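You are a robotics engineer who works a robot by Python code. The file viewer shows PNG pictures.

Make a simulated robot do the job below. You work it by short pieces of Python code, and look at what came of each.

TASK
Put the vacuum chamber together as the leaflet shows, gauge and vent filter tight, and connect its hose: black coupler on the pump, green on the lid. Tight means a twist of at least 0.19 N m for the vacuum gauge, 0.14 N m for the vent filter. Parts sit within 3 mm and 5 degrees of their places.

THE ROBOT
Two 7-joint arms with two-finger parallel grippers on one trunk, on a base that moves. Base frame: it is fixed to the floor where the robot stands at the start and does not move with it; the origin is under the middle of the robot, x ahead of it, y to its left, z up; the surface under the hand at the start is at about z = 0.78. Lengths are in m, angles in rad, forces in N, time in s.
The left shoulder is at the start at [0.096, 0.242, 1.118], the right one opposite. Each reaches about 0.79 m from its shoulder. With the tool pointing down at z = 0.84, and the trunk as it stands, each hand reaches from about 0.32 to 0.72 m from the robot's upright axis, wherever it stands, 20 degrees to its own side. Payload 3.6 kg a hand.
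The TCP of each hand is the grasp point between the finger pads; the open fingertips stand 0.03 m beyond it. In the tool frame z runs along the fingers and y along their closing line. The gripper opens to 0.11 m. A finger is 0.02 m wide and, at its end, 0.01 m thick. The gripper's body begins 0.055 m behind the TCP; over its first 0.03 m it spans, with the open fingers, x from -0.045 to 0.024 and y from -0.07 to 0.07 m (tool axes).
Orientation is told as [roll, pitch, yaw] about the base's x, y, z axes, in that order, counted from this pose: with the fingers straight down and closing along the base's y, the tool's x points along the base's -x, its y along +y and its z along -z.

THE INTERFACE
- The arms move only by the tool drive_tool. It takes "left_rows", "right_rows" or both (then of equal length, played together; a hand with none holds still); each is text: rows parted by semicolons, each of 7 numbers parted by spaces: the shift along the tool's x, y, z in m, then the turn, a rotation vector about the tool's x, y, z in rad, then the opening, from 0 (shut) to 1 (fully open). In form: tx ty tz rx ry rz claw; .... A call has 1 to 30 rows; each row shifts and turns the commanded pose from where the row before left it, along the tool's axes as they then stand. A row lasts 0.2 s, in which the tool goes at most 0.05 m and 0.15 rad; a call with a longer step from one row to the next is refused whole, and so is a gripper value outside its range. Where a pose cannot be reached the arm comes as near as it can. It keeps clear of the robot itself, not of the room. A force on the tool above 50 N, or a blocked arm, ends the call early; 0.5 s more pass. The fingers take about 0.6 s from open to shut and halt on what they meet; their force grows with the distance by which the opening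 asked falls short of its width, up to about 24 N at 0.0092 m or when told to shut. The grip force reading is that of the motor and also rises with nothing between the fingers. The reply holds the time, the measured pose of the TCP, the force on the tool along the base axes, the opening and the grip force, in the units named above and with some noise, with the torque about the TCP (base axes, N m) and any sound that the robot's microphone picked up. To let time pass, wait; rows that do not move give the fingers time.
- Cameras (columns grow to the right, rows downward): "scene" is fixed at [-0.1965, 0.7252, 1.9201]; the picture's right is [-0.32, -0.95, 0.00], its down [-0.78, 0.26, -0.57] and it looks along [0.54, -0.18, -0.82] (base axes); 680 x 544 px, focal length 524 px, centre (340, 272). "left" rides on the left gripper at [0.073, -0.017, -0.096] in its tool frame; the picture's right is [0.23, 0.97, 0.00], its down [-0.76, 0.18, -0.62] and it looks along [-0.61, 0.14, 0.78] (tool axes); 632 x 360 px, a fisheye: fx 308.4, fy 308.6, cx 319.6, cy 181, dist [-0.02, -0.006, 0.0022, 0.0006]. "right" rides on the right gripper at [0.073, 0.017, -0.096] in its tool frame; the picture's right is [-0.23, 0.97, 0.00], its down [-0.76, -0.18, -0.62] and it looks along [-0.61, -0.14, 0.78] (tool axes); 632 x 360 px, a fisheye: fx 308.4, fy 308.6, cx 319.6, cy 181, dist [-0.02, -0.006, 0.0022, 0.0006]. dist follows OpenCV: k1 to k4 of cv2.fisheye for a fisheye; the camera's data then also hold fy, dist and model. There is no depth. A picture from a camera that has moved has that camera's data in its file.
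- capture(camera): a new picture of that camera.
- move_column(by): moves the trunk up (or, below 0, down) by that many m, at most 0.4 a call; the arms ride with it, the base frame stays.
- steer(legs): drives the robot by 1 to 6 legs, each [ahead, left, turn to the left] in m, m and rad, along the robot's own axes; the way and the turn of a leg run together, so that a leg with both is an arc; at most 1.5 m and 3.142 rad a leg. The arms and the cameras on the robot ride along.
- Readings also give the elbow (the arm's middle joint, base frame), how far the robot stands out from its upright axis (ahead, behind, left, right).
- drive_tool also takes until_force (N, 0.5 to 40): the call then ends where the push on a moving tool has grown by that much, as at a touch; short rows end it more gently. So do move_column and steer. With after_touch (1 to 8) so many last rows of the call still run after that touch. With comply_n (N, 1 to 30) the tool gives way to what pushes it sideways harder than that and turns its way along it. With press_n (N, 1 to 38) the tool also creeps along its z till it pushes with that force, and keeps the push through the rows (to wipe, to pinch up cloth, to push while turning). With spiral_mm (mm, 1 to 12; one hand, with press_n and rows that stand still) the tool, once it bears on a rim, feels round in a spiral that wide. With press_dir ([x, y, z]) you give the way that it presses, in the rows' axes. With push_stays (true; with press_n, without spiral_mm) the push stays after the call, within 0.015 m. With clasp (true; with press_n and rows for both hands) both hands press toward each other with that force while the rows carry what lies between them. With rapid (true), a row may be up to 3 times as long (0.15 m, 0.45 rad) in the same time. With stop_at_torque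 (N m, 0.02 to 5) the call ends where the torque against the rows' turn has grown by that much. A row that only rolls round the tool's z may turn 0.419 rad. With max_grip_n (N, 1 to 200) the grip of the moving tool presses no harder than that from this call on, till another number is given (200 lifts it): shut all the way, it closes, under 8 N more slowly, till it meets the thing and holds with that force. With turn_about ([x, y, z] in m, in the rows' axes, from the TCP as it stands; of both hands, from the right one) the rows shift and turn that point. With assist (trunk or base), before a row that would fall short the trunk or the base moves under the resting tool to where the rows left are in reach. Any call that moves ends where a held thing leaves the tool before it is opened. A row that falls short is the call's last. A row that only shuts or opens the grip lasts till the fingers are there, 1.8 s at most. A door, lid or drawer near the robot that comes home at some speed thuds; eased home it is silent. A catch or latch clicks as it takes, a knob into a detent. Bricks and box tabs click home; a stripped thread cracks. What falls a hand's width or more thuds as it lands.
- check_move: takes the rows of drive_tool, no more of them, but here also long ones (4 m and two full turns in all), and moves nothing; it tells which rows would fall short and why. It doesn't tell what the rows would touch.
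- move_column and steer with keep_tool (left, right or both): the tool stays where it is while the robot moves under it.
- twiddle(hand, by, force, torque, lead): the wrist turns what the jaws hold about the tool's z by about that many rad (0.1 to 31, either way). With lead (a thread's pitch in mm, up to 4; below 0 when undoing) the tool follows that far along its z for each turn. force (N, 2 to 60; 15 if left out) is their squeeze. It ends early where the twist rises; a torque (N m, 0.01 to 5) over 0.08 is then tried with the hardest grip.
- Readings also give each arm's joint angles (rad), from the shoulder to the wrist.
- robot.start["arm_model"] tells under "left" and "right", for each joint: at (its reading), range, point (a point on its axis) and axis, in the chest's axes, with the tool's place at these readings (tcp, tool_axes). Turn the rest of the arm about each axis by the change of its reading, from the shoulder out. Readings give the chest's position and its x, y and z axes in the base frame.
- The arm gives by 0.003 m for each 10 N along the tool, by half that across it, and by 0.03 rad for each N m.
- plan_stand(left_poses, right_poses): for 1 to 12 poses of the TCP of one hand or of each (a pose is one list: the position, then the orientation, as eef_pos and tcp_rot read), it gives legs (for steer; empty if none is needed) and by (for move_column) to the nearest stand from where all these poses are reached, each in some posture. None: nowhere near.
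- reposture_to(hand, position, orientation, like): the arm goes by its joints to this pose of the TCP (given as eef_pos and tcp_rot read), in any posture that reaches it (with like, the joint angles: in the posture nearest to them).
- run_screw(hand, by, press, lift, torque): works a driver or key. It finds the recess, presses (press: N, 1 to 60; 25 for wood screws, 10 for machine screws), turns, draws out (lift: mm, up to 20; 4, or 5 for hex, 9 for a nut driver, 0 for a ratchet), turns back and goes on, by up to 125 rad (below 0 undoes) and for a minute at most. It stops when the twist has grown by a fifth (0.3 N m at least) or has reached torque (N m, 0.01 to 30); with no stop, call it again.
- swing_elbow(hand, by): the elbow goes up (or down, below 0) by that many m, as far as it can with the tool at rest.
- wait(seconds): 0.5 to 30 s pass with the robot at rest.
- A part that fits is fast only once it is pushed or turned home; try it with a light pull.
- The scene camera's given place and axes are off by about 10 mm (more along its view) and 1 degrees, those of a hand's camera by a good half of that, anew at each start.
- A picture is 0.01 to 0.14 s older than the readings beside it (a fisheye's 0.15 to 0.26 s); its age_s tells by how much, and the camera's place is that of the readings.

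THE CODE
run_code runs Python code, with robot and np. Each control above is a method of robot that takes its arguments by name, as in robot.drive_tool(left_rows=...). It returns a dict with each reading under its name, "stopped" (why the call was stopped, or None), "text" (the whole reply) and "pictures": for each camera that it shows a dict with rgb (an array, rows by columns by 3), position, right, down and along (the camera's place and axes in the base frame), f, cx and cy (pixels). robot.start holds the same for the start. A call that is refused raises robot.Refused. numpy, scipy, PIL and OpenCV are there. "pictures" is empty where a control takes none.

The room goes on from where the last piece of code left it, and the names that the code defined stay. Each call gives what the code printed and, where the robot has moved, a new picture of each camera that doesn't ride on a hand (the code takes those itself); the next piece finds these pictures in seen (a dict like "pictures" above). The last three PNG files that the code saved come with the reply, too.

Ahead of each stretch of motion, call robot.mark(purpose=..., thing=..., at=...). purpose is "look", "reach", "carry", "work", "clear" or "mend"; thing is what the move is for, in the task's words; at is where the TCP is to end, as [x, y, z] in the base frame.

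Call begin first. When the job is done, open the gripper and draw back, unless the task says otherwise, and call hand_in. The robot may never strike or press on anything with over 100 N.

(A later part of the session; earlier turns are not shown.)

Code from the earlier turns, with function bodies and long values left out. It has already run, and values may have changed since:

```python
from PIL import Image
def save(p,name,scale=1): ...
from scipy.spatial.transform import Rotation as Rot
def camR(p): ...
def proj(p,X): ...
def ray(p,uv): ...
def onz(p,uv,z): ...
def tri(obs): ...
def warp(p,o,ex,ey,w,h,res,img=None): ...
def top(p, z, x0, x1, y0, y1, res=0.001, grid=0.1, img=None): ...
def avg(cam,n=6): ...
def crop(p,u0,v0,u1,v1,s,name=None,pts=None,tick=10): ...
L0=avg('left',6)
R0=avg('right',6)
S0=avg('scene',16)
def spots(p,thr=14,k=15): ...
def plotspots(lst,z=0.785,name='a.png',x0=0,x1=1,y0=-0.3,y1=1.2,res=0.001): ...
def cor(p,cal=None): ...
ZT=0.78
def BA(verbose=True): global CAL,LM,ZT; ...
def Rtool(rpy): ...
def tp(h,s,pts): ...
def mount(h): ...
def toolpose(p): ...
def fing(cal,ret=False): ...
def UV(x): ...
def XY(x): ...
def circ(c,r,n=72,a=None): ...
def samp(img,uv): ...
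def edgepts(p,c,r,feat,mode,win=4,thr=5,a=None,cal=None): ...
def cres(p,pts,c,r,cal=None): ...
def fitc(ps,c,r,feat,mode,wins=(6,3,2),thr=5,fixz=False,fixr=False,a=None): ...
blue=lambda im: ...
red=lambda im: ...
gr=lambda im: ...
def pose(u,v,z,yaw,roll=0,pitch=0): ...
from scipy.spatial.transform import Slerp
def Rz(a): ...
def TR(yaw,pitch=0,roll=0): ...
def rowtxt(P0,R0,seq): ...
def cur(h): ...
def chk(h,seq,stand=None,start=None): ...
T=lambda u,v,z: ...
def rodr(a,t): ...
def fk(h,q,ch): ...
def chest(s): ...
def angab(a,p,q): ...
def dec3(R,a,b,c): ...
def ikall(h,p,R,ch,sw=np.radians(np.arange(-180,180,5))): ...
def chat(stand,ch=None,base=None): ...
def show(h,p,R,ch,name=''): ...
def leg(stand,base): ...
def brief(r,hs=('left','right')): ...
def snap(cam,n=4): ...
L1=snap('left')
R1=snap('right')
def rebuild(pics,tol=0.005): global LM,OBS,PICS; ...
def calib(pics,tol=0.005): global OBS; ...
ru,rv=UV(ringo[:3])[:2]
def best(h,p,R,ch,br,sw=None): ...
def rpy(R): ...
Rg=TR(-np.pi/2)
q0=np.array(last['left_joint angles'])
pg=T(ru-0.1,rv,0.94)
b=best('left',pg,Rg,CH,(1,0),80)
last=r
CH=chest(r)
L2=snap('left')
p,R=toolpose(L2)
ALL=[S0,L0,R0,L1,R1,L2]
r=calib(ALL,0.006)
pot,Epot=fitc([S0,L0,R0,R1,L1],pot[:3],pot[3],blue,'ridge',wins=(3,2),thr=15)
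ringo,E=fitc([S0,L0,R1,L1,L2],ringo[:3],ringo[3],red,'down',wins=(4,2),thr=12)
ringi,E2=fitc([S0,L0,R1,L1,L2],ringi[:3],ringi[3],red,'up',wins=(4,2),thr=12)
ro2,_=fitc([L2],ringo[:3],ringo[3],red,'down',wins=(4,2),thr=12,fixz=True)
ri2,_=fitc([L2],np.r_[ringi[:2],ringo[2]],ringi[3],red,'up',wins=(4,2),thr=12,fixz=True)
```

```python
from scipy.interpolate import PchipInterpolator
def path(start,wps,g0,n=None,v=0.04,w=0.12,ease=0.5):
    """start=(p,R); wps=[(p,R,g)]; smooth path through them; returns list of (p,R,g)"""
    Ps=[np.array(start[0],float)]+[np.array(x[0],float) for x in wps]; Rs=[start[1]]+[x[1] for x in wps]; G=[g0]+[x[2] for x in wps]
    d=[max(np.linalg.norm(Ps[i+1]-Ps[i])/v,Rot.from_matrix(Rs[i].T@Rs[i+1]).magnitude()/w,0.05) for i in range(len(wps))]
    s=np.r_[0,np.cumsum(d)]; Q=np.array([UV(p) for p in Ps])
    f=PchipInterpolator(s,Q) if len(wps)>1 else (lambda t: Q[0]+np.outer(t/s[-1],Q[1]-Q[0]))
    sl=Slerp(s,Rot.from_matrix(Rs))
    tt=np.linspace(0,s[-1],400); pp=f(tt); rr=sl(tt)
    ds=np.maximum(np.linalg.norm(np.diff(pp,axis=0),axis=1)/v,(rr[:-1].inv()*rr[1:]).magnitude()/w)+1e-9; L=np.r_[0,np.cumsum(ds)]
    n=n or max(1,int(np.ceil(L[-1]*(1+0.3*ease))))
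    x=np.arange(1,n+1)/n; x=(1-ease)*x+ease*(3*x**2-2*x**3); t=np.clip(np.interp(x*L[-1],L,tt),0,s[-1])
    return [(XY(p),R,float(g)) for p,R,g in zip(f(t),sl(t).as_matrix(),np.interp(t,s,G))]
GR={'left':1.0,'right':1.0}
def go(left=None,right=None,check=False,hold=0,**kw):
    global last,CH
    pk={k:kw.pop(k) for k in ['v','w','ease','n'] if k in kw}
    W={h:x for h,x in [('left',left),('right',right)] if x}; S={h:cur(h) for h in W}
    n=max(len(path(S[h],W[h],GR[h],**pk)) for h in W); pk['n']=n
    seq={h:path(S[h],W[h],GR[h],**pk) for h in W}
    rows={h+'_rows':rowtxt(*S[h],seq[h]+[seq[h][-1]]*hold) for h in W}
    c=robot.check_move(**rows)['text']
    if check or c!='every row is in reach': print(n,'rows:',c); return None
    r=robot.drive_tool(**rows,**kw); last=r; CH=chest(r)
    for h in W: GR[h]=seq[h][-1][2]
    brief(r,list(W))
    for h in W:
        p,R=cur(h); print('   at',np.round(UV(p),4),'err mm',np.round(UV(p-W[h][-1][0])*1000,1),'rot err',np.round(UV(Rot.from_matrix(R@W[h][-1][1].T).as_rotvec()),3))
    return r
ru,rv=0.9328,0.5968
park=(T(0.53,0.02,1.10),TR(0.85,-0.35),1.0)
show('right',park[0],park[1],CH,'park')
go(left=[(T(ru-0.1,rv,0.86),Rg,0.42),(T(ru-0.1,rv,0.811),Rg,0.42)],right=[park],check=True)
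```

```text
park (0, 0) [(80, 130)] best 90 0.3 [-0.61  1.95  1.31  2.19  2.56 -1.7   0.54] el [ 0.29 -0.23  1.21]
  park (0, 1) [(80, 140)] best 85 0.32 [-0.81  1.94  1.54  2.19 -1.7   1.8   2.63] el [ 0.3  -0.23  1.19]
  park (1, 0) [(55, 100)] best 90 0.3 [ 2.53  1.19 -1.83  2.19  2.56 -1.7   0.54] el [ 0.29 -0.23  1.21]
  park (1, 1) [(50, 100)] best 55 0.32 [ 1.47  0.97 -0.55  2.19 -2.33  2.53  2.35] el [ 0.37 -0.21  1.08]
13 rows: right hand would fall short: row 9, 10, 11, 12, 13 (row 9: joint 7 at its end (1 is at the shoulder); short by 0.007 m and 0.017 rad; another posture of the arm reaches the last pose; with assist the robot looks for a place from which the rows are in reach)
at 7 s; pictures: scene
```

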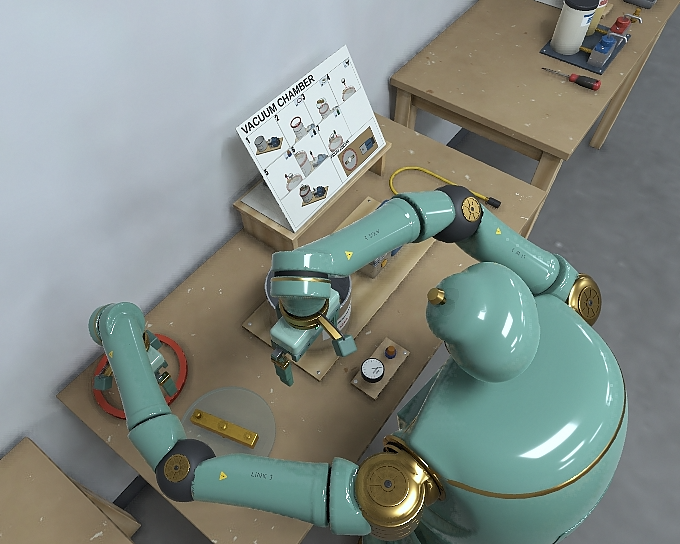

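```python
def dp(h,seq,chs,sw=np.radians(np.arange(20,141,10)),q0=None,step=0.45):
    prev=None
    for k,(p,R,*_) in enumerate(seq):
        ch=chs[k] if isinstance(chs,list) else chs
        sol=[s for s in ikall(h,p,R,ch,sw) if s[3]>0 and s[1][0]==1]
        if not sol: return 'no solution at %d'%k
        if prev is None:
            curr={}
            for br in (0,1):
                curr[br]=[(s[3],[s]) for s in sol if s[1][1]==br and (q0 is None or np.abs(s[2]-q0).max()<0.6)]
        else:
            curr={}
            for br in prev:
                curr[br]=[]
                for s in sol:
                    c=[(min(m,s[3])+1e-3*s[3],hist) for m,hist in prev[br] if np.abs(hist[-1][2]-s[2]).max()<step]
                    if c: m,hist=max(c,key=lambda x:x[0]); curr[br].append((m,hist+[s]))
                if not curr[br] and prev[br]: print('   start branch',br,'dies at',k,np.round(UV(p),2),np.round(prev[br][0][1][-1][2],2))
        prev=curr
    return {br:max(v,key=lambda x:x[0]) for br,v in prev.items() if v}
def trial(h,wps,ch,q0=None,every=5):
    seq=[wps[0]]
    for a,b in zip(wps[:-1],wps[1:]): seq+=path(a[:2],[(b[0],b[1],1)],1,ease=0)
    o=dp(h,seq,ch,q0=q0)
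    if isinstance(o,str): print(o); return
    for br,(m,hist) in o.items():
        print(' branch',br,'margin',round(min(s[3] for s in hist),2))
        for s in hist[::every]: print('     ',int(s[0]),np.round(s[2],2))
d=np.radians
standB=(0.16,0.0,0.0)
wps=[(T(0.535,-0.40,0.95),TR(0,d(35))),(T(0.535,-0.40,0.812),TR(0,d(35))),(T(0.55,-0.38,0.92),TR(0,d(25))),(T(0.68,0,1.0),TR(0.3,-d(55))),(T(0.68,0,0.95),TR(0.3,-d(55))),(T(0.55,-0.26,0.95),TR(0,d(20))),(T(0.535,-0.26,0.812),TR(0,d(35))),(T(0.55,-0.2,0.95),TR(0,d(20))),(T(0.70,0.155,1.08),TR(1.0,-d(55))),(T(0.70,0.155,1.04),TR(1.0,-d(55)))]
for sb in [(0.16,0.0,0.0),(0.14,-0.05,0.1)]:
    print(sb); trial('right',wps,chat(sb))
```

```text
(0.16, 0.0, 0.0)
no solution at 0
(0.14, -0.05, 0.1)
no solution at 0
at 7 s; pictures: none, as the robot has not moved
```

```python
def margins(h,p,R,ch):
    sol=[s for s in ikall(h,p,R,ch,np.radians(np.arange(20,141,10))) if s[1][0]==1]
    out=[]
    for br in (0,1):
        ss=[s for s in sol if s[1][1]==br]
        if ss: b=max(ss,key=lambda s:s[3]); out.append('%d: m%.2f j%d sw%d q6 %.1f q7 %.1f'%(br,b[3],b[5],b[0],b[2][5],b[2][6]))
    return ' | '.join(out)
for sb in [(0.16,0.0,0.0,0),(0.16,0.0,0.0,0.1),(0.16,0.05,-0.3,0),(0.16,-0.05,0.2,0.0)]:
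    ch=chat(sb); print(sb)
    for ph in (10,20,30):
        print(' ph',ph)
        for nm,p,R in [('blk',T(0.535,-0.40,0.812),TR(0,d(ph))),('blk up',T(0.535,-0.40,0.88),TR(0,d(ph))),('grn',T(0.535,-0.26,0.812),TR(0,d(ph))),('pump',T(0.68,0,0.94),TR(0.5,-d(90-ph))),('lid',T(0.70,0.155,1.04),TR(1.0,-d(90-ph)))]:
            print('    ',nm,margins('right',p,R,ch))
```

```text
(0.16, 0.0, 0.0, 0)
 ph 10
     blk 0: m-0.07 j2 sw80 q6 -1.9 q7 1.3 | 1: m-0.08 j2 sw90 q6 1.8 q7 -3.0
     blk up 0: m-0.03 j2 sw80 q6 -2.1 q7 1.5 | 1: m-0.04 j2 sw100 q6 1.9 q7 -3.0
     grn 
     pump 
     lid 
 ph 20
     blk 
     blk up 
     grn 
     pump 
     lid 
 ph 30
     blk 
     blk up 
     grn 
     pump 
     lid 
(0.16, 0.0, 0.0, 0.1)
 ph 10
     blk 
     blk up 0: m-0.12 j2 sw80 q6 -1.8 q7 1.2 | 1: m-0.12 j2 sw80 q6 1.8 q7 -3.1
     grn 
     pump 
     lid 
 ph 20
     blk 
     blk up 
     grn 
     pump 
     lid 
 ph 30
     blk 
     blk up 
     grn 
     pump 
     lid 
(0.16, 0.05, -0.3, 0)
 ph 10
     blk 
     blk up 
     grn 
     pump 
     lid 
 ph 20
     blk 
     blk up 
     grn 
     pump 
     lid 
 ph 30
     blk 
     blk up 
     grn 
     pump 
     lid 
(0.16, -0.05, 0.2, 0.0)
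 ph 10
     blk 0: m0.25 j2 sw80 q6 -1.9 q7 1.8 | 1: m0.25 j2 sw80 q6 1.9 q7 -2.5
     blk up 0: m0.26 j2 sw80 q6 -2.0 q7 2.0 | 1: m0.26 j2 sw80 q6 2.0 q7 -2.5
     grn 0: m-0.32 j2 sw70 q6 -1.9 q7 1.6 | 1: m-0.32 j2 sw70 q6 1.9 q7 -2.7
     pump 
     lid 
 ph 20
     blk 0: m0.20 j2 sw80 q6 -2.0 q7 1.8 | 1: m0.20 j2 sw80 q6 2.0 q7 -2.7
     blk up 0: m0.21 j2 sw80 q6 -2.1 q7 1.9 | 1: m0.21 j2 sw80 q6 2.1 q7 -2.7
     grn 
     pump 
     lid 
 ph 30
     blk 0: m0.11 j2 sw80 q6 -2.1 q7 1.7 | 1: m0.10 j2 sw90 q6 2.0 q7 -2.9
     blk up 0: m0.15 j2 sw80 q6 -2.3 q7 1.9 | 1: m0.14 j2 sw90 q6 2.1 q7 -2.8
     grn 
     pump 
     lid
at 7 s; pictures: none, as the robot has not moved
```

```python
for sb in [(0.16,0.0,0.0,0),(0.16,0.0,0.0,0.1),(0.14,-0.05,0.1,0.0)]:
    ch=chat(sb,CH); print(sb)
    for ph in (20,30):
        print(' ph',ph)
        for nm,p,R in [('blk',T(0.535,-0.40,0.812),TR(0,d(ph))),('blk up',T(0.535,-0.40,0.88),TR(0,d(ph))),('grn',T(0.535,-0.26,0.812),TR(0,d(ph))),('pump',T(0.68,0,0.94),TR(0.5,-d(90-ph))),('lid',T(0.70,0.155,1.04),TR(1.0,-d(90-ph)))]:
            print('    ',nm,margins('right',p,R,ch))
def hosewps(ph): return [(T(0.535,-0.40,0.92),TR(0,d(ph))),(T(0.535,-0.40,0.812),TR(0,d(ph))),(T(0.55,-0.38,0.92),TR(0,d(ph-10))),(T(0.68,0,1.0),TR(0.3,-d(90-ph))),(T(0.68,0,0.95),TR(0.3,-d(90-ph))),(T(0.55,-0.26,0.92),TR(0,d(ph-10))),(T(0.535,-0.26,0.812),TR(0,d(ph))),(T(0.55,-0.2,0.92),TR(0,d(ph-10))),(T(0.70,0.155,1.08),TR(1.0,-d(90-ph))),(T(0.70,0.155,1.04),TR(1.0,-d(90-ph)))]
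trial('right',hosewps(30),chat((0.16,0,0,0),CH))
```

```text
(0.16, 0.0, 0.0, 0)
 ph 20
     blk 0: m0.64 j4 sw90 q6 -2.1 q7 1.3 | 1: m0.15 j7 sw80 q6 2.3 q7 2.8
     blk up 0: m0.47 j5 sw100 q6 -2.0 q7 1.3 | 1: m0.22 j7 sw80 q6 2.5 q7 2.8
     grn 0: m0.50 j4 sw80 q6 -2.2 q7 1.8 | 1: m0.40 j7 sw110 q6 1.5 q7 -2.6
     pump 0: m0.34 j4 sw20 q6 -1.4 q7 0.8 | 1: m0.13 j5 sw40 q6 1.4 q7 -2.8
     lid 0: m0.62 j2 sw90 q6 -0.7 q7 1.3 | 1: m0.13 j5 sw80 q6 0.8 q7 -2.5
 ph 30
     blk 0: m0.48 j5 sw100 q6 -2.1 q7 1.2 | 1: m0.15 j5 sw80 q6 2.6 q7 2.6
     blk up 0: m0.28 j3 sw110 q6 -2.0 q7 1.2 | 1: m0.22 j7 sw90 q6 2.5 q7 2.8
     grn 0: m0.48 j5 sw100 q6 -1.9 q7 1.5 | 1: m0.24 j3 sw119 q6 1.5 q7 -2.8
     pump 0: m0.36 j4 sw20 q6 -1.7 q7 0.8 | 1: m0.04 j7 sw20 q6 1.7 q7 3.0
     lid 0: m0.58 j2 sw90 q6 -0.9 q7 1.0 | 1: m0.48 j5 sw110 q6 0.6 q7 -2.2
(0.16, 0.0, 0.0, 0.1)
 ph 20
     blk 0: m0.83 j4 sw90 q6 -1.9 q7 1.1 | 1: m0.10 j7 sw80 q6 2.1 q7 2.9
     blk up 0: m0.69 j4 sw90 q6 -2.0 q7 1.2 | 1: m0.13 j7 sw80 q6 2.2 q7 2.9
     grn 0: m0.70 j4 sw70 q6 -2.1 q7 1.6 | 1: m0.42 j7 sw110 q6 1.4 q7 -2.6
     pump 0: m0.53 j4 sw20 q6 -1.0 q7 0.7 | 1: m0.36 j5 sw100 q6 1.3 q7 -1.6
     lid 0: m0.61 j2 sw80 q6 -0.7 q7 1.2 | 1: m0.19 j3 sw140 q6 0.7 q7 -0.7
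 ph 30
     blk 0: m0.76 j5 sw90 q6 -2.1 q7 1.1 | 1: m0.18 j5 sw80 q6 2.3 q7 2.7
     blk up 0: m0.57 j5 sw100 q6 -2.0 q7 1.2 | 1: m0.16 j5 sw80 q6 2.5 q7 2.7
     grn 0: m0.74 j5 sw80 q6 -2.1 q7 1.5 | 1: m0.25 j7 sw119 q6 1.4 q7 -2.8
     pump 0: m0.52 j4 sw20 q6 -1.3 q7 0.7 | 1: m0.08 j5 sw40 q6 1.3 q7 -2.8
     lid 0: m0.58 j2 sw80 q6 -0.8 q7 1.0 | 1: m0.17 j5 sw90 q6 0.7 q7 -2.4
(0.14, -0.05, 0.1, 0.0)
 ph 20
     blk 0: m0.56 j4 sw80 q6 -2.3 q7 1.5 | 1: m0.07 j7 sw110 q6 1.6 q7 -2.9
     blk up 0: m0.48 j5 sw100 q6 -2.0 q7 1.4 | 1: m0.04 j7 sw80 q6 2.4 q7 3.0
     grn 0: m0.49 j4 sw70 q6 -2.4 q7 2.0 | 1: m0.47 j7 sw100 q6 1.7 q7 -2.5
     pump 0: m0.42 j4 sw20 q6 -1.4 q7 0.8 | 1: m0.22 j5 sw40 q6 1.4 q7 -2.8
     lid 0: m0.60 j2 sw90 q6 -0.7 q7 1.3 | 1: m0.10 j5 sw80 q6 0.8 q7 -2.4
 ph 30
     blk 0: m0.48 j5 sw100 q6 -2.0 q7 1.3 | 1: m0.17 j7 sw80 q6 2.5 q7 2.8
     blk up 0: m0.27 j5 sw100 q6 -2.1 q7 1.4 | 1: m0.15 j6 sw80 q6 2.7 q7 2.7
     grn 0: m0.48 j5 sw100 q6 -1.8 q7 1.6 | 1: m0.35 j7 sw110 q6 1.6 q7 -2.6
     pump 0: m0.44 j4 sw20 q6 -1.7 q7 0.9 | 1: m0.07 j7 sw40 q6 1.7 q7 -2.9
     lid 0: m0.56 j2 sw90 q6 -0.9 q7 1.1 | 1: m0.49 j5 sw110 q6 0.6 q7 -2.2
   start branch 1 dies at 9 [ 0.58 -0.29  0.94] [ 1.13  1.1  -0.76  2.09 -2.62  2.53  2.98]
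 branch 0 margin 0.18
      110 [ 2.35  1.17 -2.39  1.84  2.69 -2.08  1.24]
      100 [ 1.92  1.25 -1.92  1.89  2.48 -2.06  1.32]
      90 [ 1.85  1.11 -1.58  2.21  2.11 -1.8   1.57]
      40 [ 1.01  0.34 -0.71  2.3   1.57 -2.6   1.89]
      20 [ 0.69  0.03 -0.76  2.14  0.44 -1.86  1.09]
      50 [ 1.08  0.47 -0.84  2.25  1.8  -2.55  2.07]
      90 [ 1.77  0.94 -1.57  2.13  2.31 -1.94  1.77]
      100 [ 1.63  0.92 -1.83  1.87  2.39 -1.87  1.52]
      100 [ 1.98  0.78 -1.81  2.05  2.46 -1.78  1.7 ]
      59 [ 1.43  0.41 -0.98  2.02  2.15 -2.29  1.87]
      80 [ 1.75  0.3  -1.33  1.86  1.55 -1.4   1.25]
      90 [ 1.81  0.18 -1.55  1.69  1.14 -0.85  1.04]
at 7 s; pictures: none, as the robot has not moved
```

```python
park=(T(0.55,0.01,1.09),TR(0.9,-0.45),1.0)
show('right',park[0],park[1],CH,'park')
b=best('right',park[0],park[1],CH,(1,0),75); print(b)
q0=np.array(last['right_joint angles'])
for t in np.linspace(0,1,7):
    p,R,pts,_=fk('right',q0+(b[2]-q0)*t,CH); print(np.round(UV(p),3),np.round(UV(R[:,2]),2),np.round(UV(pts[3]),2))
robot.mark(purpose='clear',thing='right hand out of the way above the pot',at=[float(x) for x in park[0]])
try:
    r=robot.reposture_to(hand='right',position=[float(x) for x in park[0]],orientation=rpy(park[1]),like=[float(x) for x in b[2]]); brief(r); last=r; CH=chest(r)
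    R2=snap('right'); R2['k']=21; save(R2,'a.png',2)
except robot.Refused as e: print(e)
```

```text
park (0, 0) [(80, 130)] best 90 0.36 [-0.61  1.91  1.23  2.15  2.49 -1.55  0.32] el [ 0.28 -0.23  1.2 ]
  park (0, 1) [(80, 140)] best 90 0.36 [-0.61  1.91  1.23  2.15 -1.56  1.55  2.55] el [ 0.28 -0.23  1.2 ]
  park (1, 0) [(45, 100)] best 75 0.36 [ 1.87  1.22 -1.14  2.15  2.5  -1.84  0.54] el [ 0.31 -0.23  1.14]
  park (1, 1) [(45, 100)] best 50 0.36 [ 1.31  0.95 -0.41  2.15 -2.35  2.45  2.25] el [ 0.36 -0.2   1.05]
(np.float64(75.0), (1, 0), array([ 1.86520842,  1.2226101 , -1.13755398,  2.15339248,  2.49520596,
       -1.84433765,  0.54201136]), np.float64(0.3598775242368011), array([ 0.38489005, -0.02206038,  1.13991472]), 4)
[0.514 0.448 1.193] [-0.  0. -1.] [0.43 0.18 1.32]
[0.502 0.469 1.26 ] [-0.3   0.61 -0.73] [0.47 0.09 1.31]
[0.535 0.435 1.384] [-0.27  0.96 -0.05] [0.48 0.01 1.29]
[0.639 0.324 1.447] [0.24 0.89 0.39] [ 0.47 -0.07  1.25]
[0.724 0.189 1.367] [0.75 0.64 0.16] [ 0.43 -0.14  1.21]
[0.69  0.085 1.21 ] [ 0.75  0.47 -0.47] [ 0.38 -0.2   1.17]
[0.55 0.01 1.09] [ 0.27  0.34 -0.9 ] [ 0.31 -0.23  1.14]
t 12.7 stopped None {}
  left [0.8362 0.5971 0.9415] rot [ 0.002  0.002 -1.573] F [-0.2 -0.6 -0.1] M [-0.02 -0.05  0.  ] gap 0.1101 grip 0.0 q [1.686, 0.75, -1.318, 1.073, 2.131, -2.094, -0.407]
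  right [0.5507 0.0105 1.0904] rot [-0.001 -0.451  0.899] F [-0.  -1.1 -0.6] M [0.05 0.02 0.  ] gap 0.1101 grip 0.1 q [1.883, 1.225, -1.148, 2.161, 2.498, -1.838, 0.546]
at 13 s; pictures: scene, a.png
```

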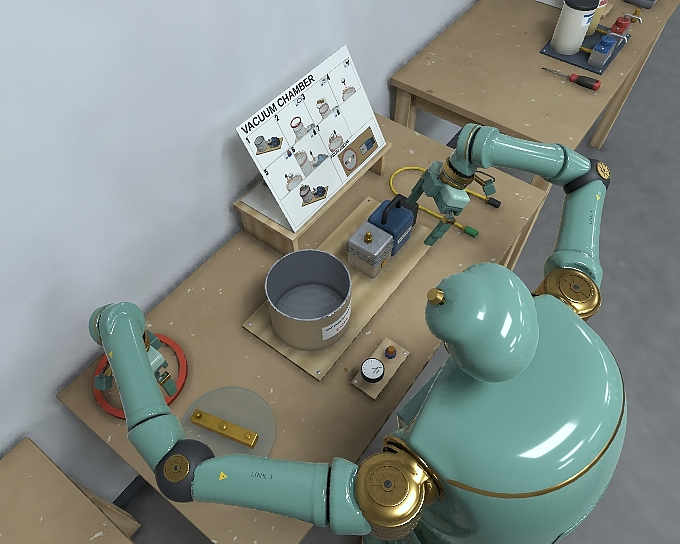

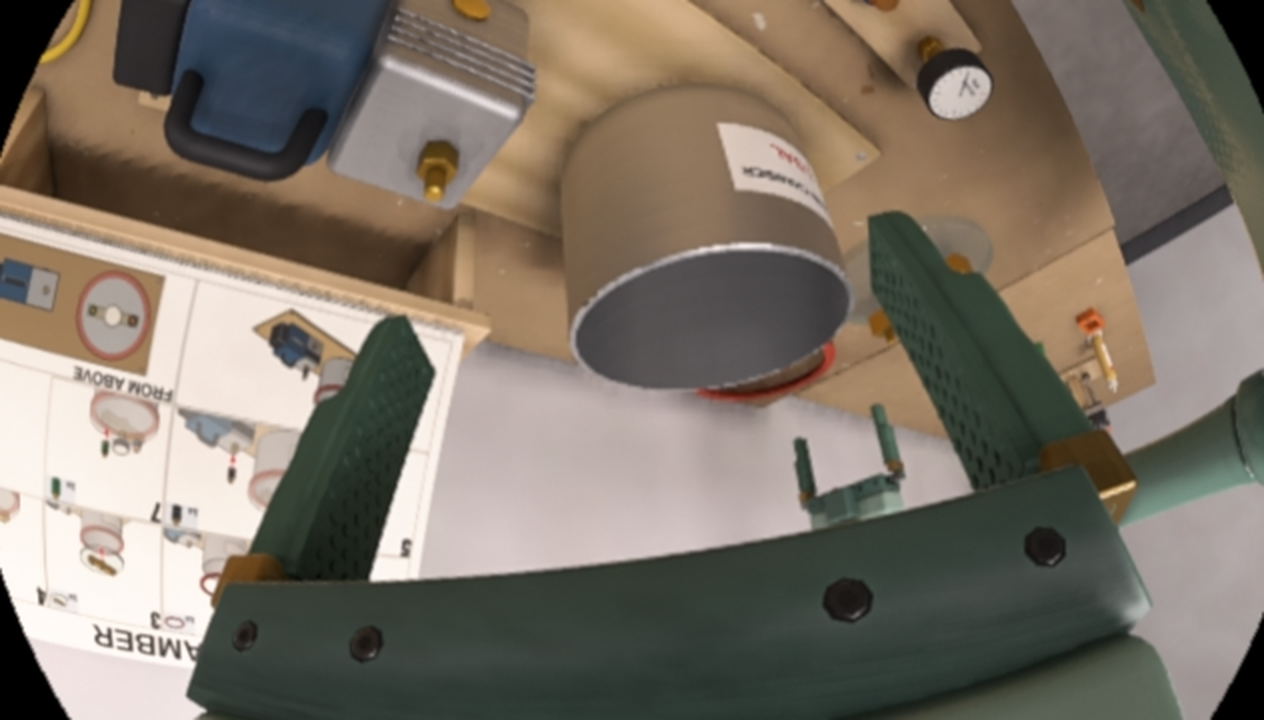

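```python
S1=snap('scene',8)
im=crop(R2,0,100,200,340,5,tick=0); Image.fromarray(im[::-1,::-1]).save('a.png')
robot.mark(purpose='reach',thing='gasket (red ring)',at=[float(x) for x in T(ru-0.1,rv,0.811)])
r=go(left=[(T(ru-0.1,rv,0.86),Rg,0.42),(T(ru-0.1,rv,0.811),Rg,0.42)],v=0.03,ease=0.8)
L3=snap('left'); L3['k']=31; save(L3,'b.png',2)
```

```text
t 14.5 stopped None {}
  left [0.8327 0.599  0.8108] rot [ 1.000e-03  0.000e+00 -1.574e+00] F [ 0.   0.4 -0.3] M [ 0.05 -0.02  0.  ] gap 0.0464 grip 0.0 q [1.436, 0.707, -1.281, 0.997, 1.871, -1.78, -0.607]
   at [0.8337 0.598  0.8112] err mm [0.9 1.2 0.2] rot err [-0.001  0.002 -0.005]
at 14 s; pictures: scene, a.png, b.png
```

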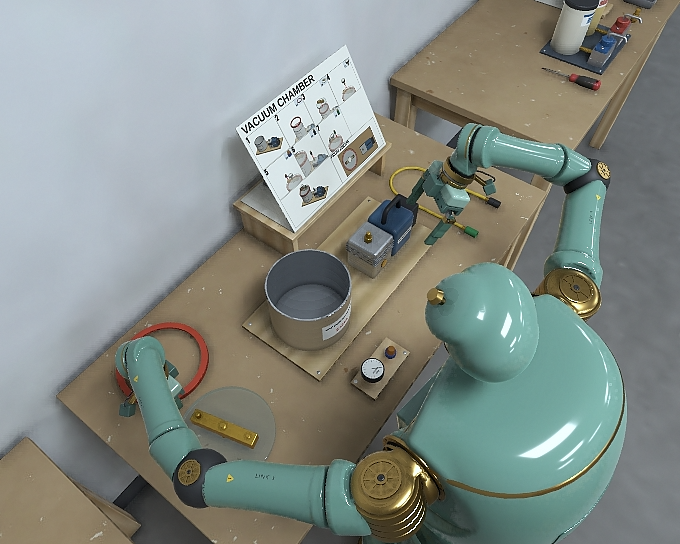

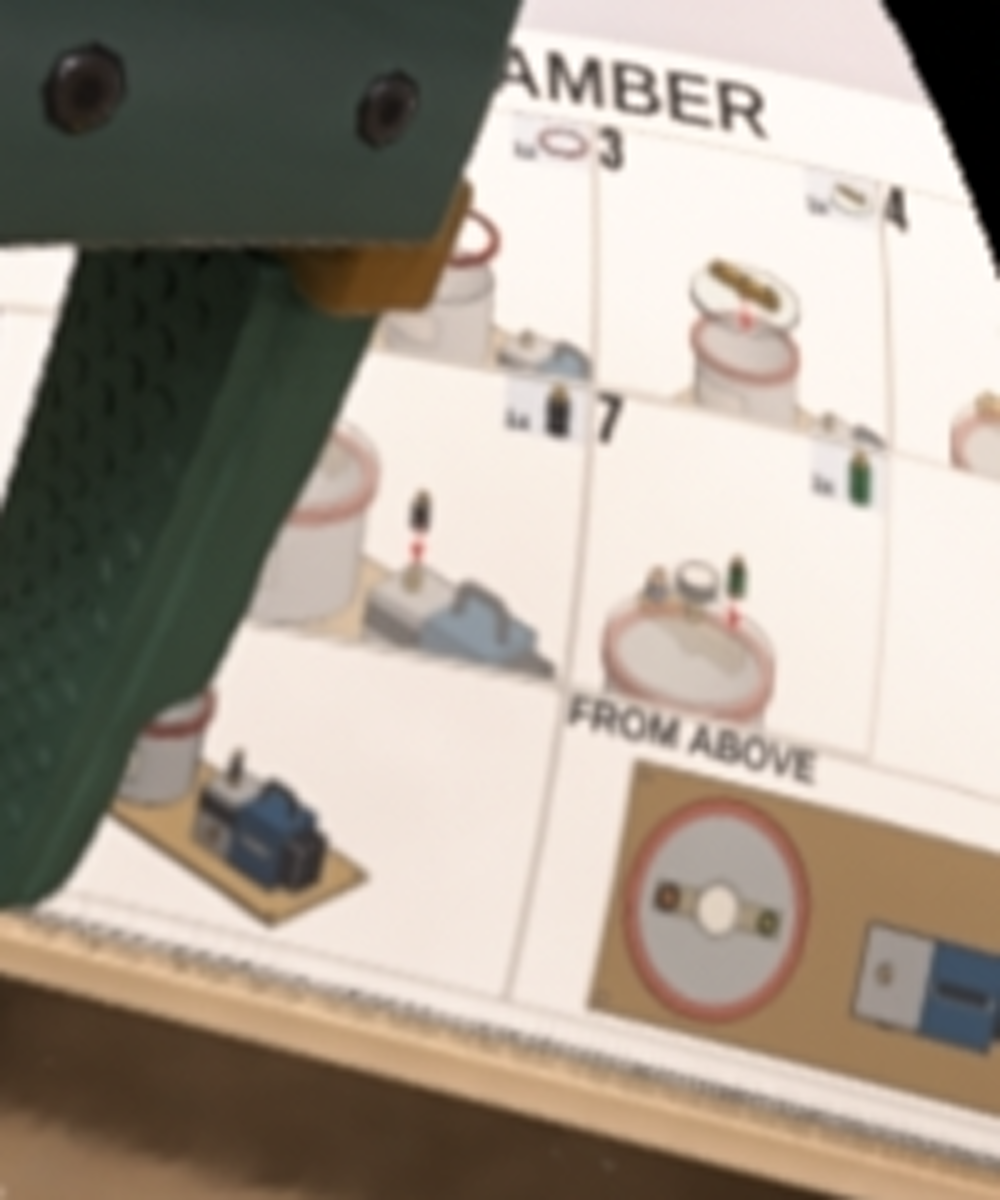

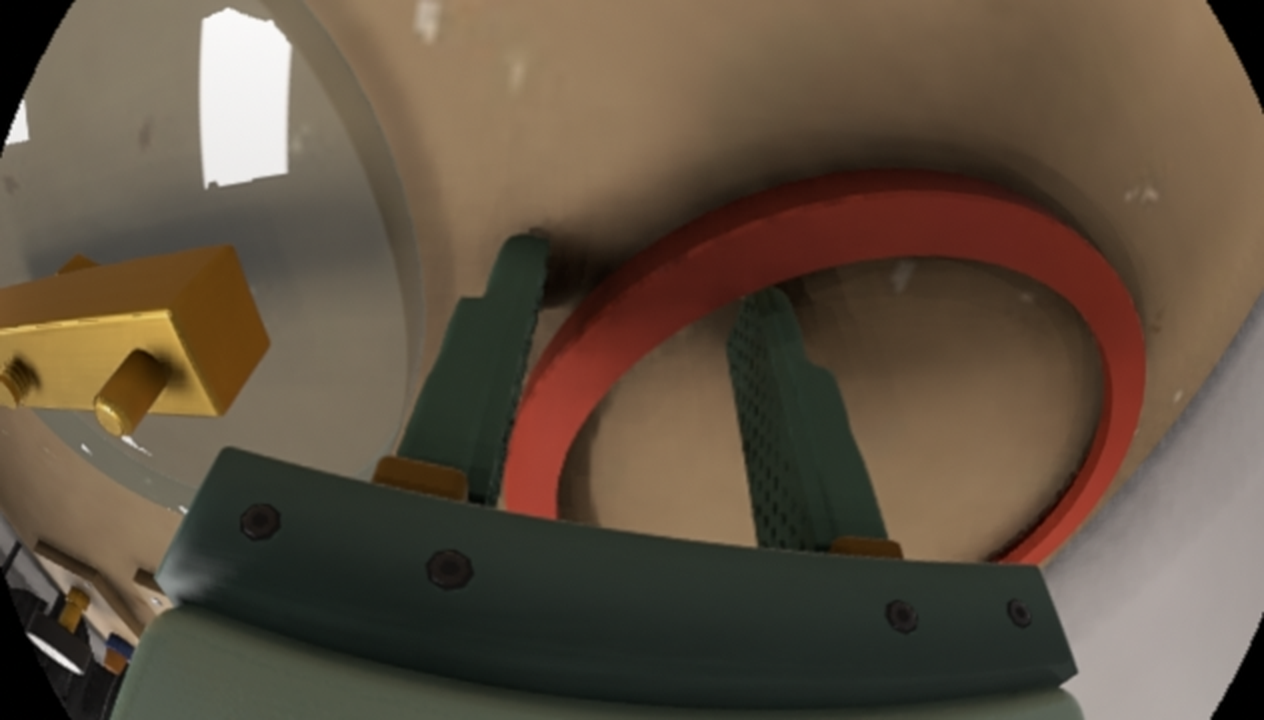

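```python
print(last['text'])
S2=snap('scene',6); R2b=snap('right')
c0=onz(cor(S2),(162,363),ringo[2])[0]
ro3,E=fitc([S2],c0,0.1086,red,'down',wins=(6,3,2),thr=12,fixz=True,fixr=True); print(UV(ro3[:3]))
ro4,E4=fitc([L3],ro3[:3],0.0921,red,'up',wins=(12,6,3),thr=8,fixz=True,fixr=True); print(UV(ro4[:3]))
ro5,E5=fitc([L3,S2],ro4[:3],0.0921,red,'up',wins=(4,3),thr=8); print(UV(ro5[:3]))
crop(S2,80,300,290,500,5,'a.png',pts=proj(cor(S2),circ(ro3[:3],0.1086)))
crop(L3,200,50,600,320,3,'b.png',pts=np.vstack([proj(cor(L3),circ(ro4[:3],r_,200)) for r_ in (0.0921,0.1086)]+[proj(cor(L3),circ(np.r_[ro4[:2],ZT],0.1086,200))]),tick=20)
df=np.abs(S2['rgb'].astype(int)-S1['rgb']).max(2); Image.fromarray(np.clip(df*5,0,255).astype(np.uint8)).resize((1360,1088)).save('c.png')
```

```text
t: 14.5
left_eef_pos: [0.3539, 0.9628, 0.8108]
left_tcp_rot: [0.001, 0.0, -0.979]
left_contact_force: [-0.2, 0.3, -0.3]
left_ft_torque: [0.05, 0.01, 0.0]
left_finger_gap: 0.0464
left_gripper_force: 0.0
left_joint angles: [1.436, 0.707, -1.281, 0.997, 1.871, -1.78, -0.607]
left_elbow: [0.0791, 0.8827, 1.0347]
right_eef_pos: [0.4506, 0.3161, 1.0898]
right_tcp_rot: [-0.001, -0.451, 1.494]
right_contact_force: [-0.3, 0.2, -0.3]
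right_ft_torque: [0.04, -0.02, 0.04]
right_finger_gap: 0.1101
right_gripper_force: 0.0
right_joint angles: [1.883, 1.225, -1.148, 2.159, 2.499, -1.84, 0.546]
right_elbow: [0.3876, -0.0232, 1.1397]
left joints allow a turn about the tool's z of: [2.443, -3.665]
trunk travel left (down, up): [-0.236, 0.528]
robot x, y, heading: [-0.0428, 0.3566, 0.446]
stands out: [0.683, 0.31, 0.492, 0.597]
chest position: [0.024, 0.3877, 1.1198]
chest axes: [[0.8806, 0.4225, -0.2144], [-0.4326, 0.9016, 0.0], [0.1933, 0.0928, 0.9767]]
[0.4518 0.963  0.7934 0.1086] [(84, 0.2)]
[0.91388382 0.54424572 0.79337117]
[0.4551 0.9624 0.7934 0.0921] [(64, 1.02)]
[0.91629111 0.54194031 0.79337119]
[0.4539 0.9621 0.7932 0.0911] [(59, 0.83), (83, 0.26)]
[0.91513089 0.54234759 0.79323795]
at 14 s; pictures: a.png, b.png, c.png
```

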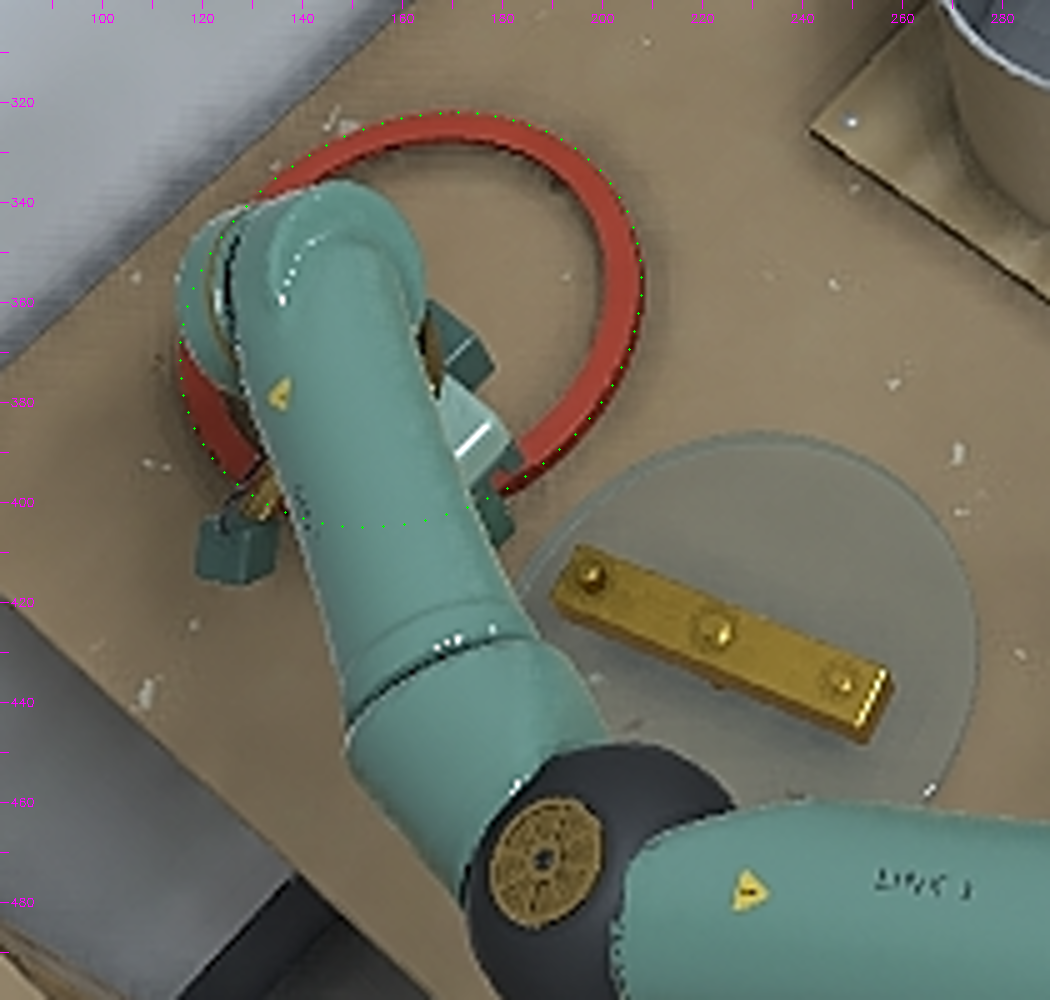

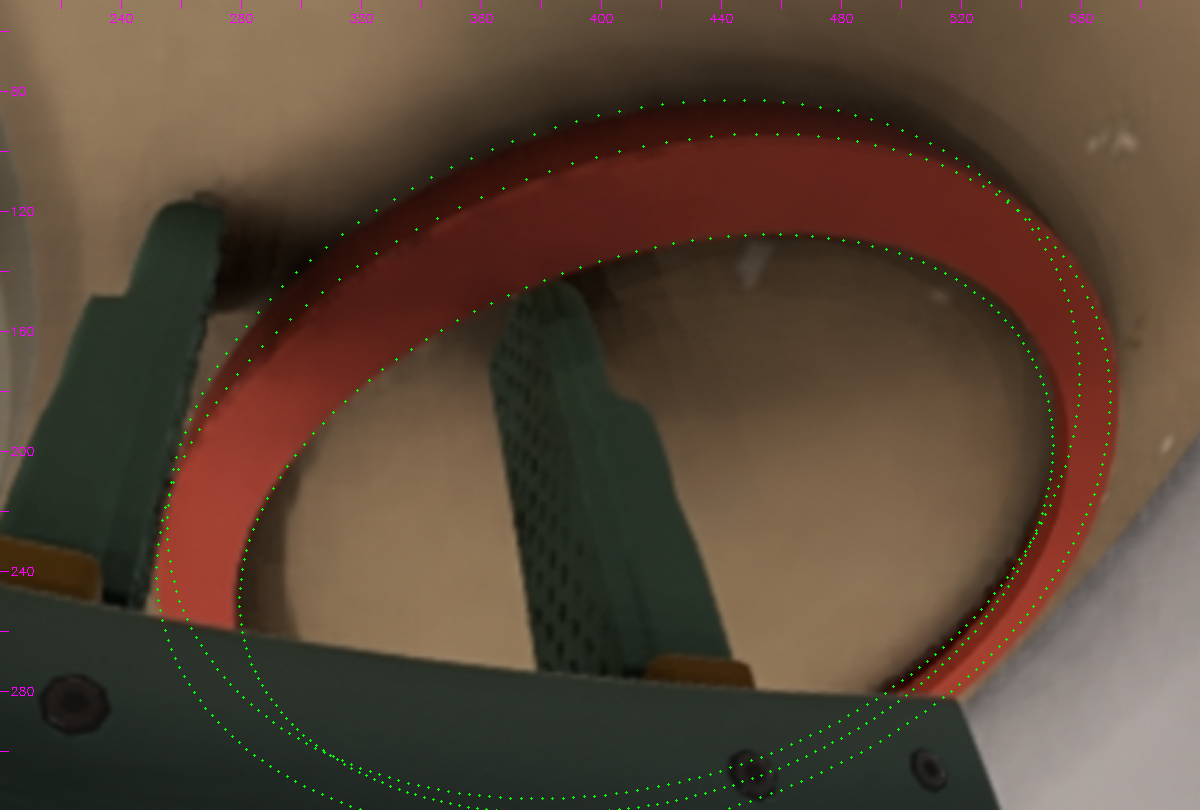

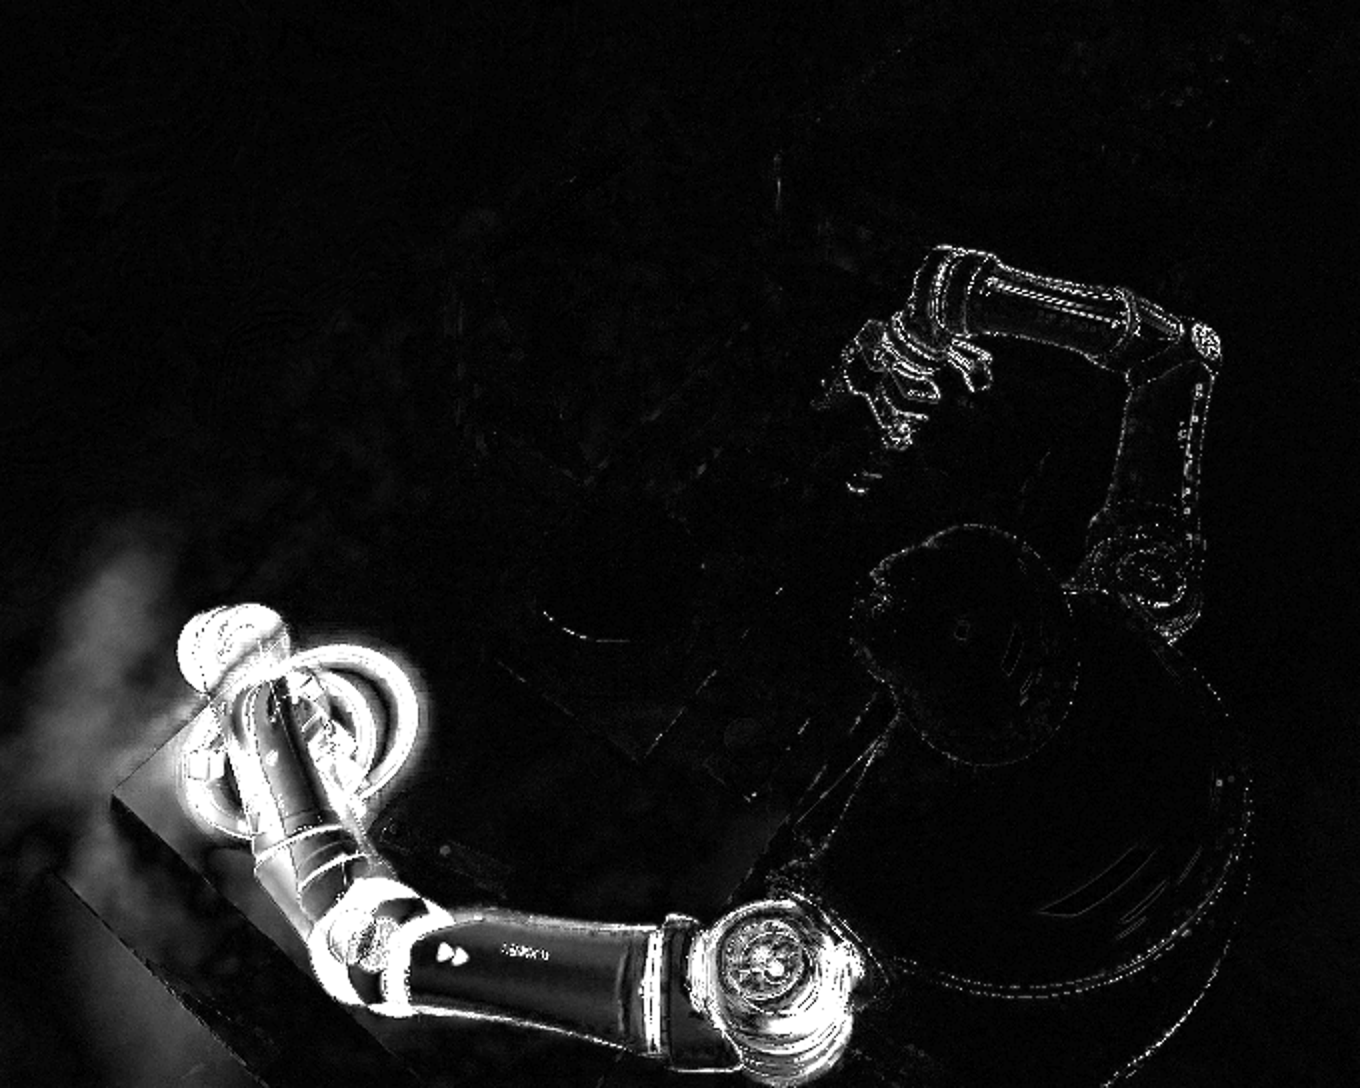

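```python
rc=np.array([0.915,0.5425]); yr=np.radians(-124.3); dirr=np.array([-np.sin(yr),np.cos(yr)])
pg=T(*(rc-0.1*dirr),0.8097); Rg=TR(yr)
robot.mark(purpose='mend',thing='gasket (red ring), which shifted on the table',at=[float(x) for x in pg])
r=go(left=[(pg,Rg,0.33)],w=0.14)
def grip(h,g,**kw):
    global last
    r=robot.drive_tool(**{h+'_rows':'0 0 0 0 0 0 %.4f'%g},**kw); GR[h]=g; last=r; brief(r,[h]); return r
if r:
    r=grip('left',0.0)
    L4=snap('left'); save(L4,'b.png',2)
```

```text
t 15.8 stopped None {}
  left [0.8299 0.5986 0.8104] rot [-0.006  0.    -2.162] F [-0.2  0.5 -0.5] M [ 0.02 -0.01  0.01] gap 0.0362 grip 0.0 q [1.412, 0.702, -1.244, 0.995, 1.85, -1.796, -1.194]
   at [0.8308 0.5989 0.8109] err mm [-1.6  0.1  1.2] rot err [0.002 0.004 0.005]
t 16.3 stopped None {}
  left [0.8302 0.5986 0.8105] rot [-6.000e-03 -1.000e-03 -2.165e+00] F [0.3 0.1 0.3] M [-0.12  0.05 -0.05] gap 0.0148 grip 23.9 q [1.414, 0.698, -1.244, 0.991, 1.852, -1.799, -1.196]
at 16 s; pictures: scene, b.png
```

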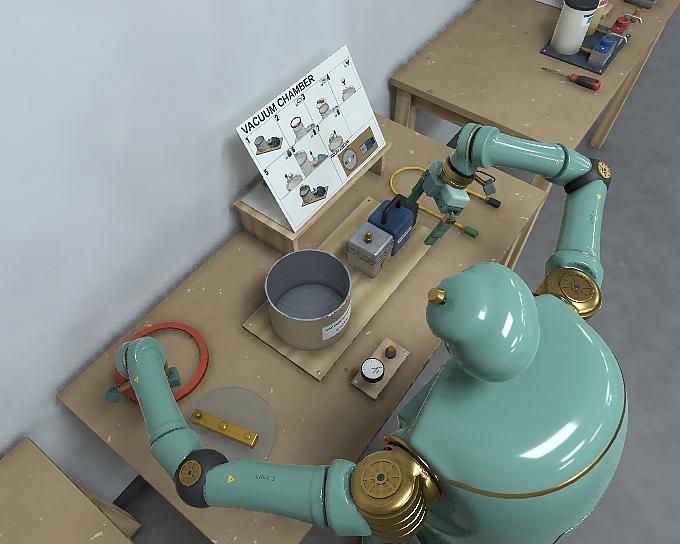

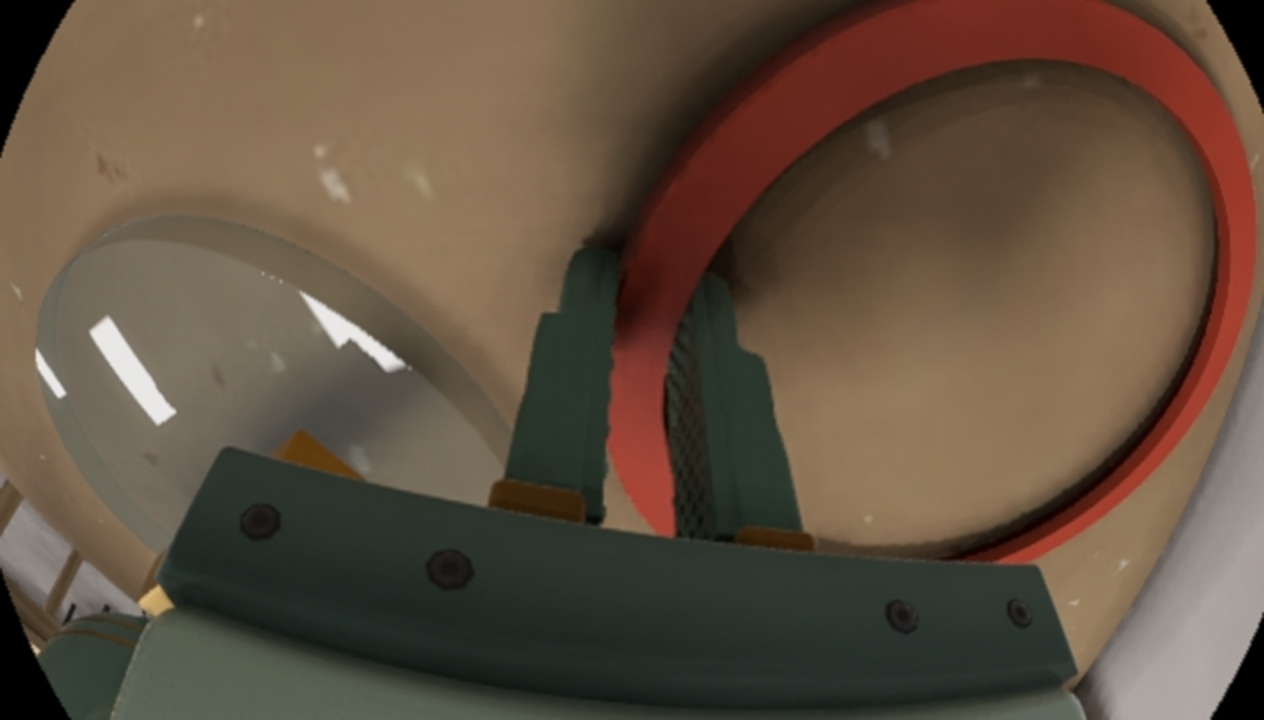

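```python
pu,pv=0.7086,0.2308
p0,R_0=cur('left'); u0=UV(p0)
hov=np.r_[np.array([pu,pv])-0.1*dirr,0.992]
robot.mark(purpose='carry',thing='gasket (red ring) onto the pot',at=[float(x) for x in T(hov[0],hov[1],0.963)])
r=go(left=[(T(u0[0]-0.003,u0[1]-0.003,0.87),Rg,0),(T(*(u0[:2]*0.65+hov[:2]*0.35),1.005),Rg,0),(XY(hov+[0.02,0.03,0.012]),Rg,0),(XY(hov),Rg,0)],v=0.035,ease=0.8)
if r:
    L5=snap('left'); R5=snap('right'); save(L5,'a.png',2); crop(R5,260,90,460,230,6,'b.png')
```

```text
t 20.3 stopped None {}
  left [0.6241 0.2851 0.9887] rot [ 0.004  0.005 -2.164] F [-0.5  0.7 -0.2] M [0.08 0.06 0.  ] gap 0.0148 grip 24.0 q [1.922, 0.332, -1.538, 1.768, 2.363, -1.986, 0.082]
   at [0.6264 0.2846 0.9887] err mm [ 0.4 -2.5 -3.3] rot err [ 0.002 -0.006  0.005]
at 20 s; pictures: scene, a.png, b.png
```

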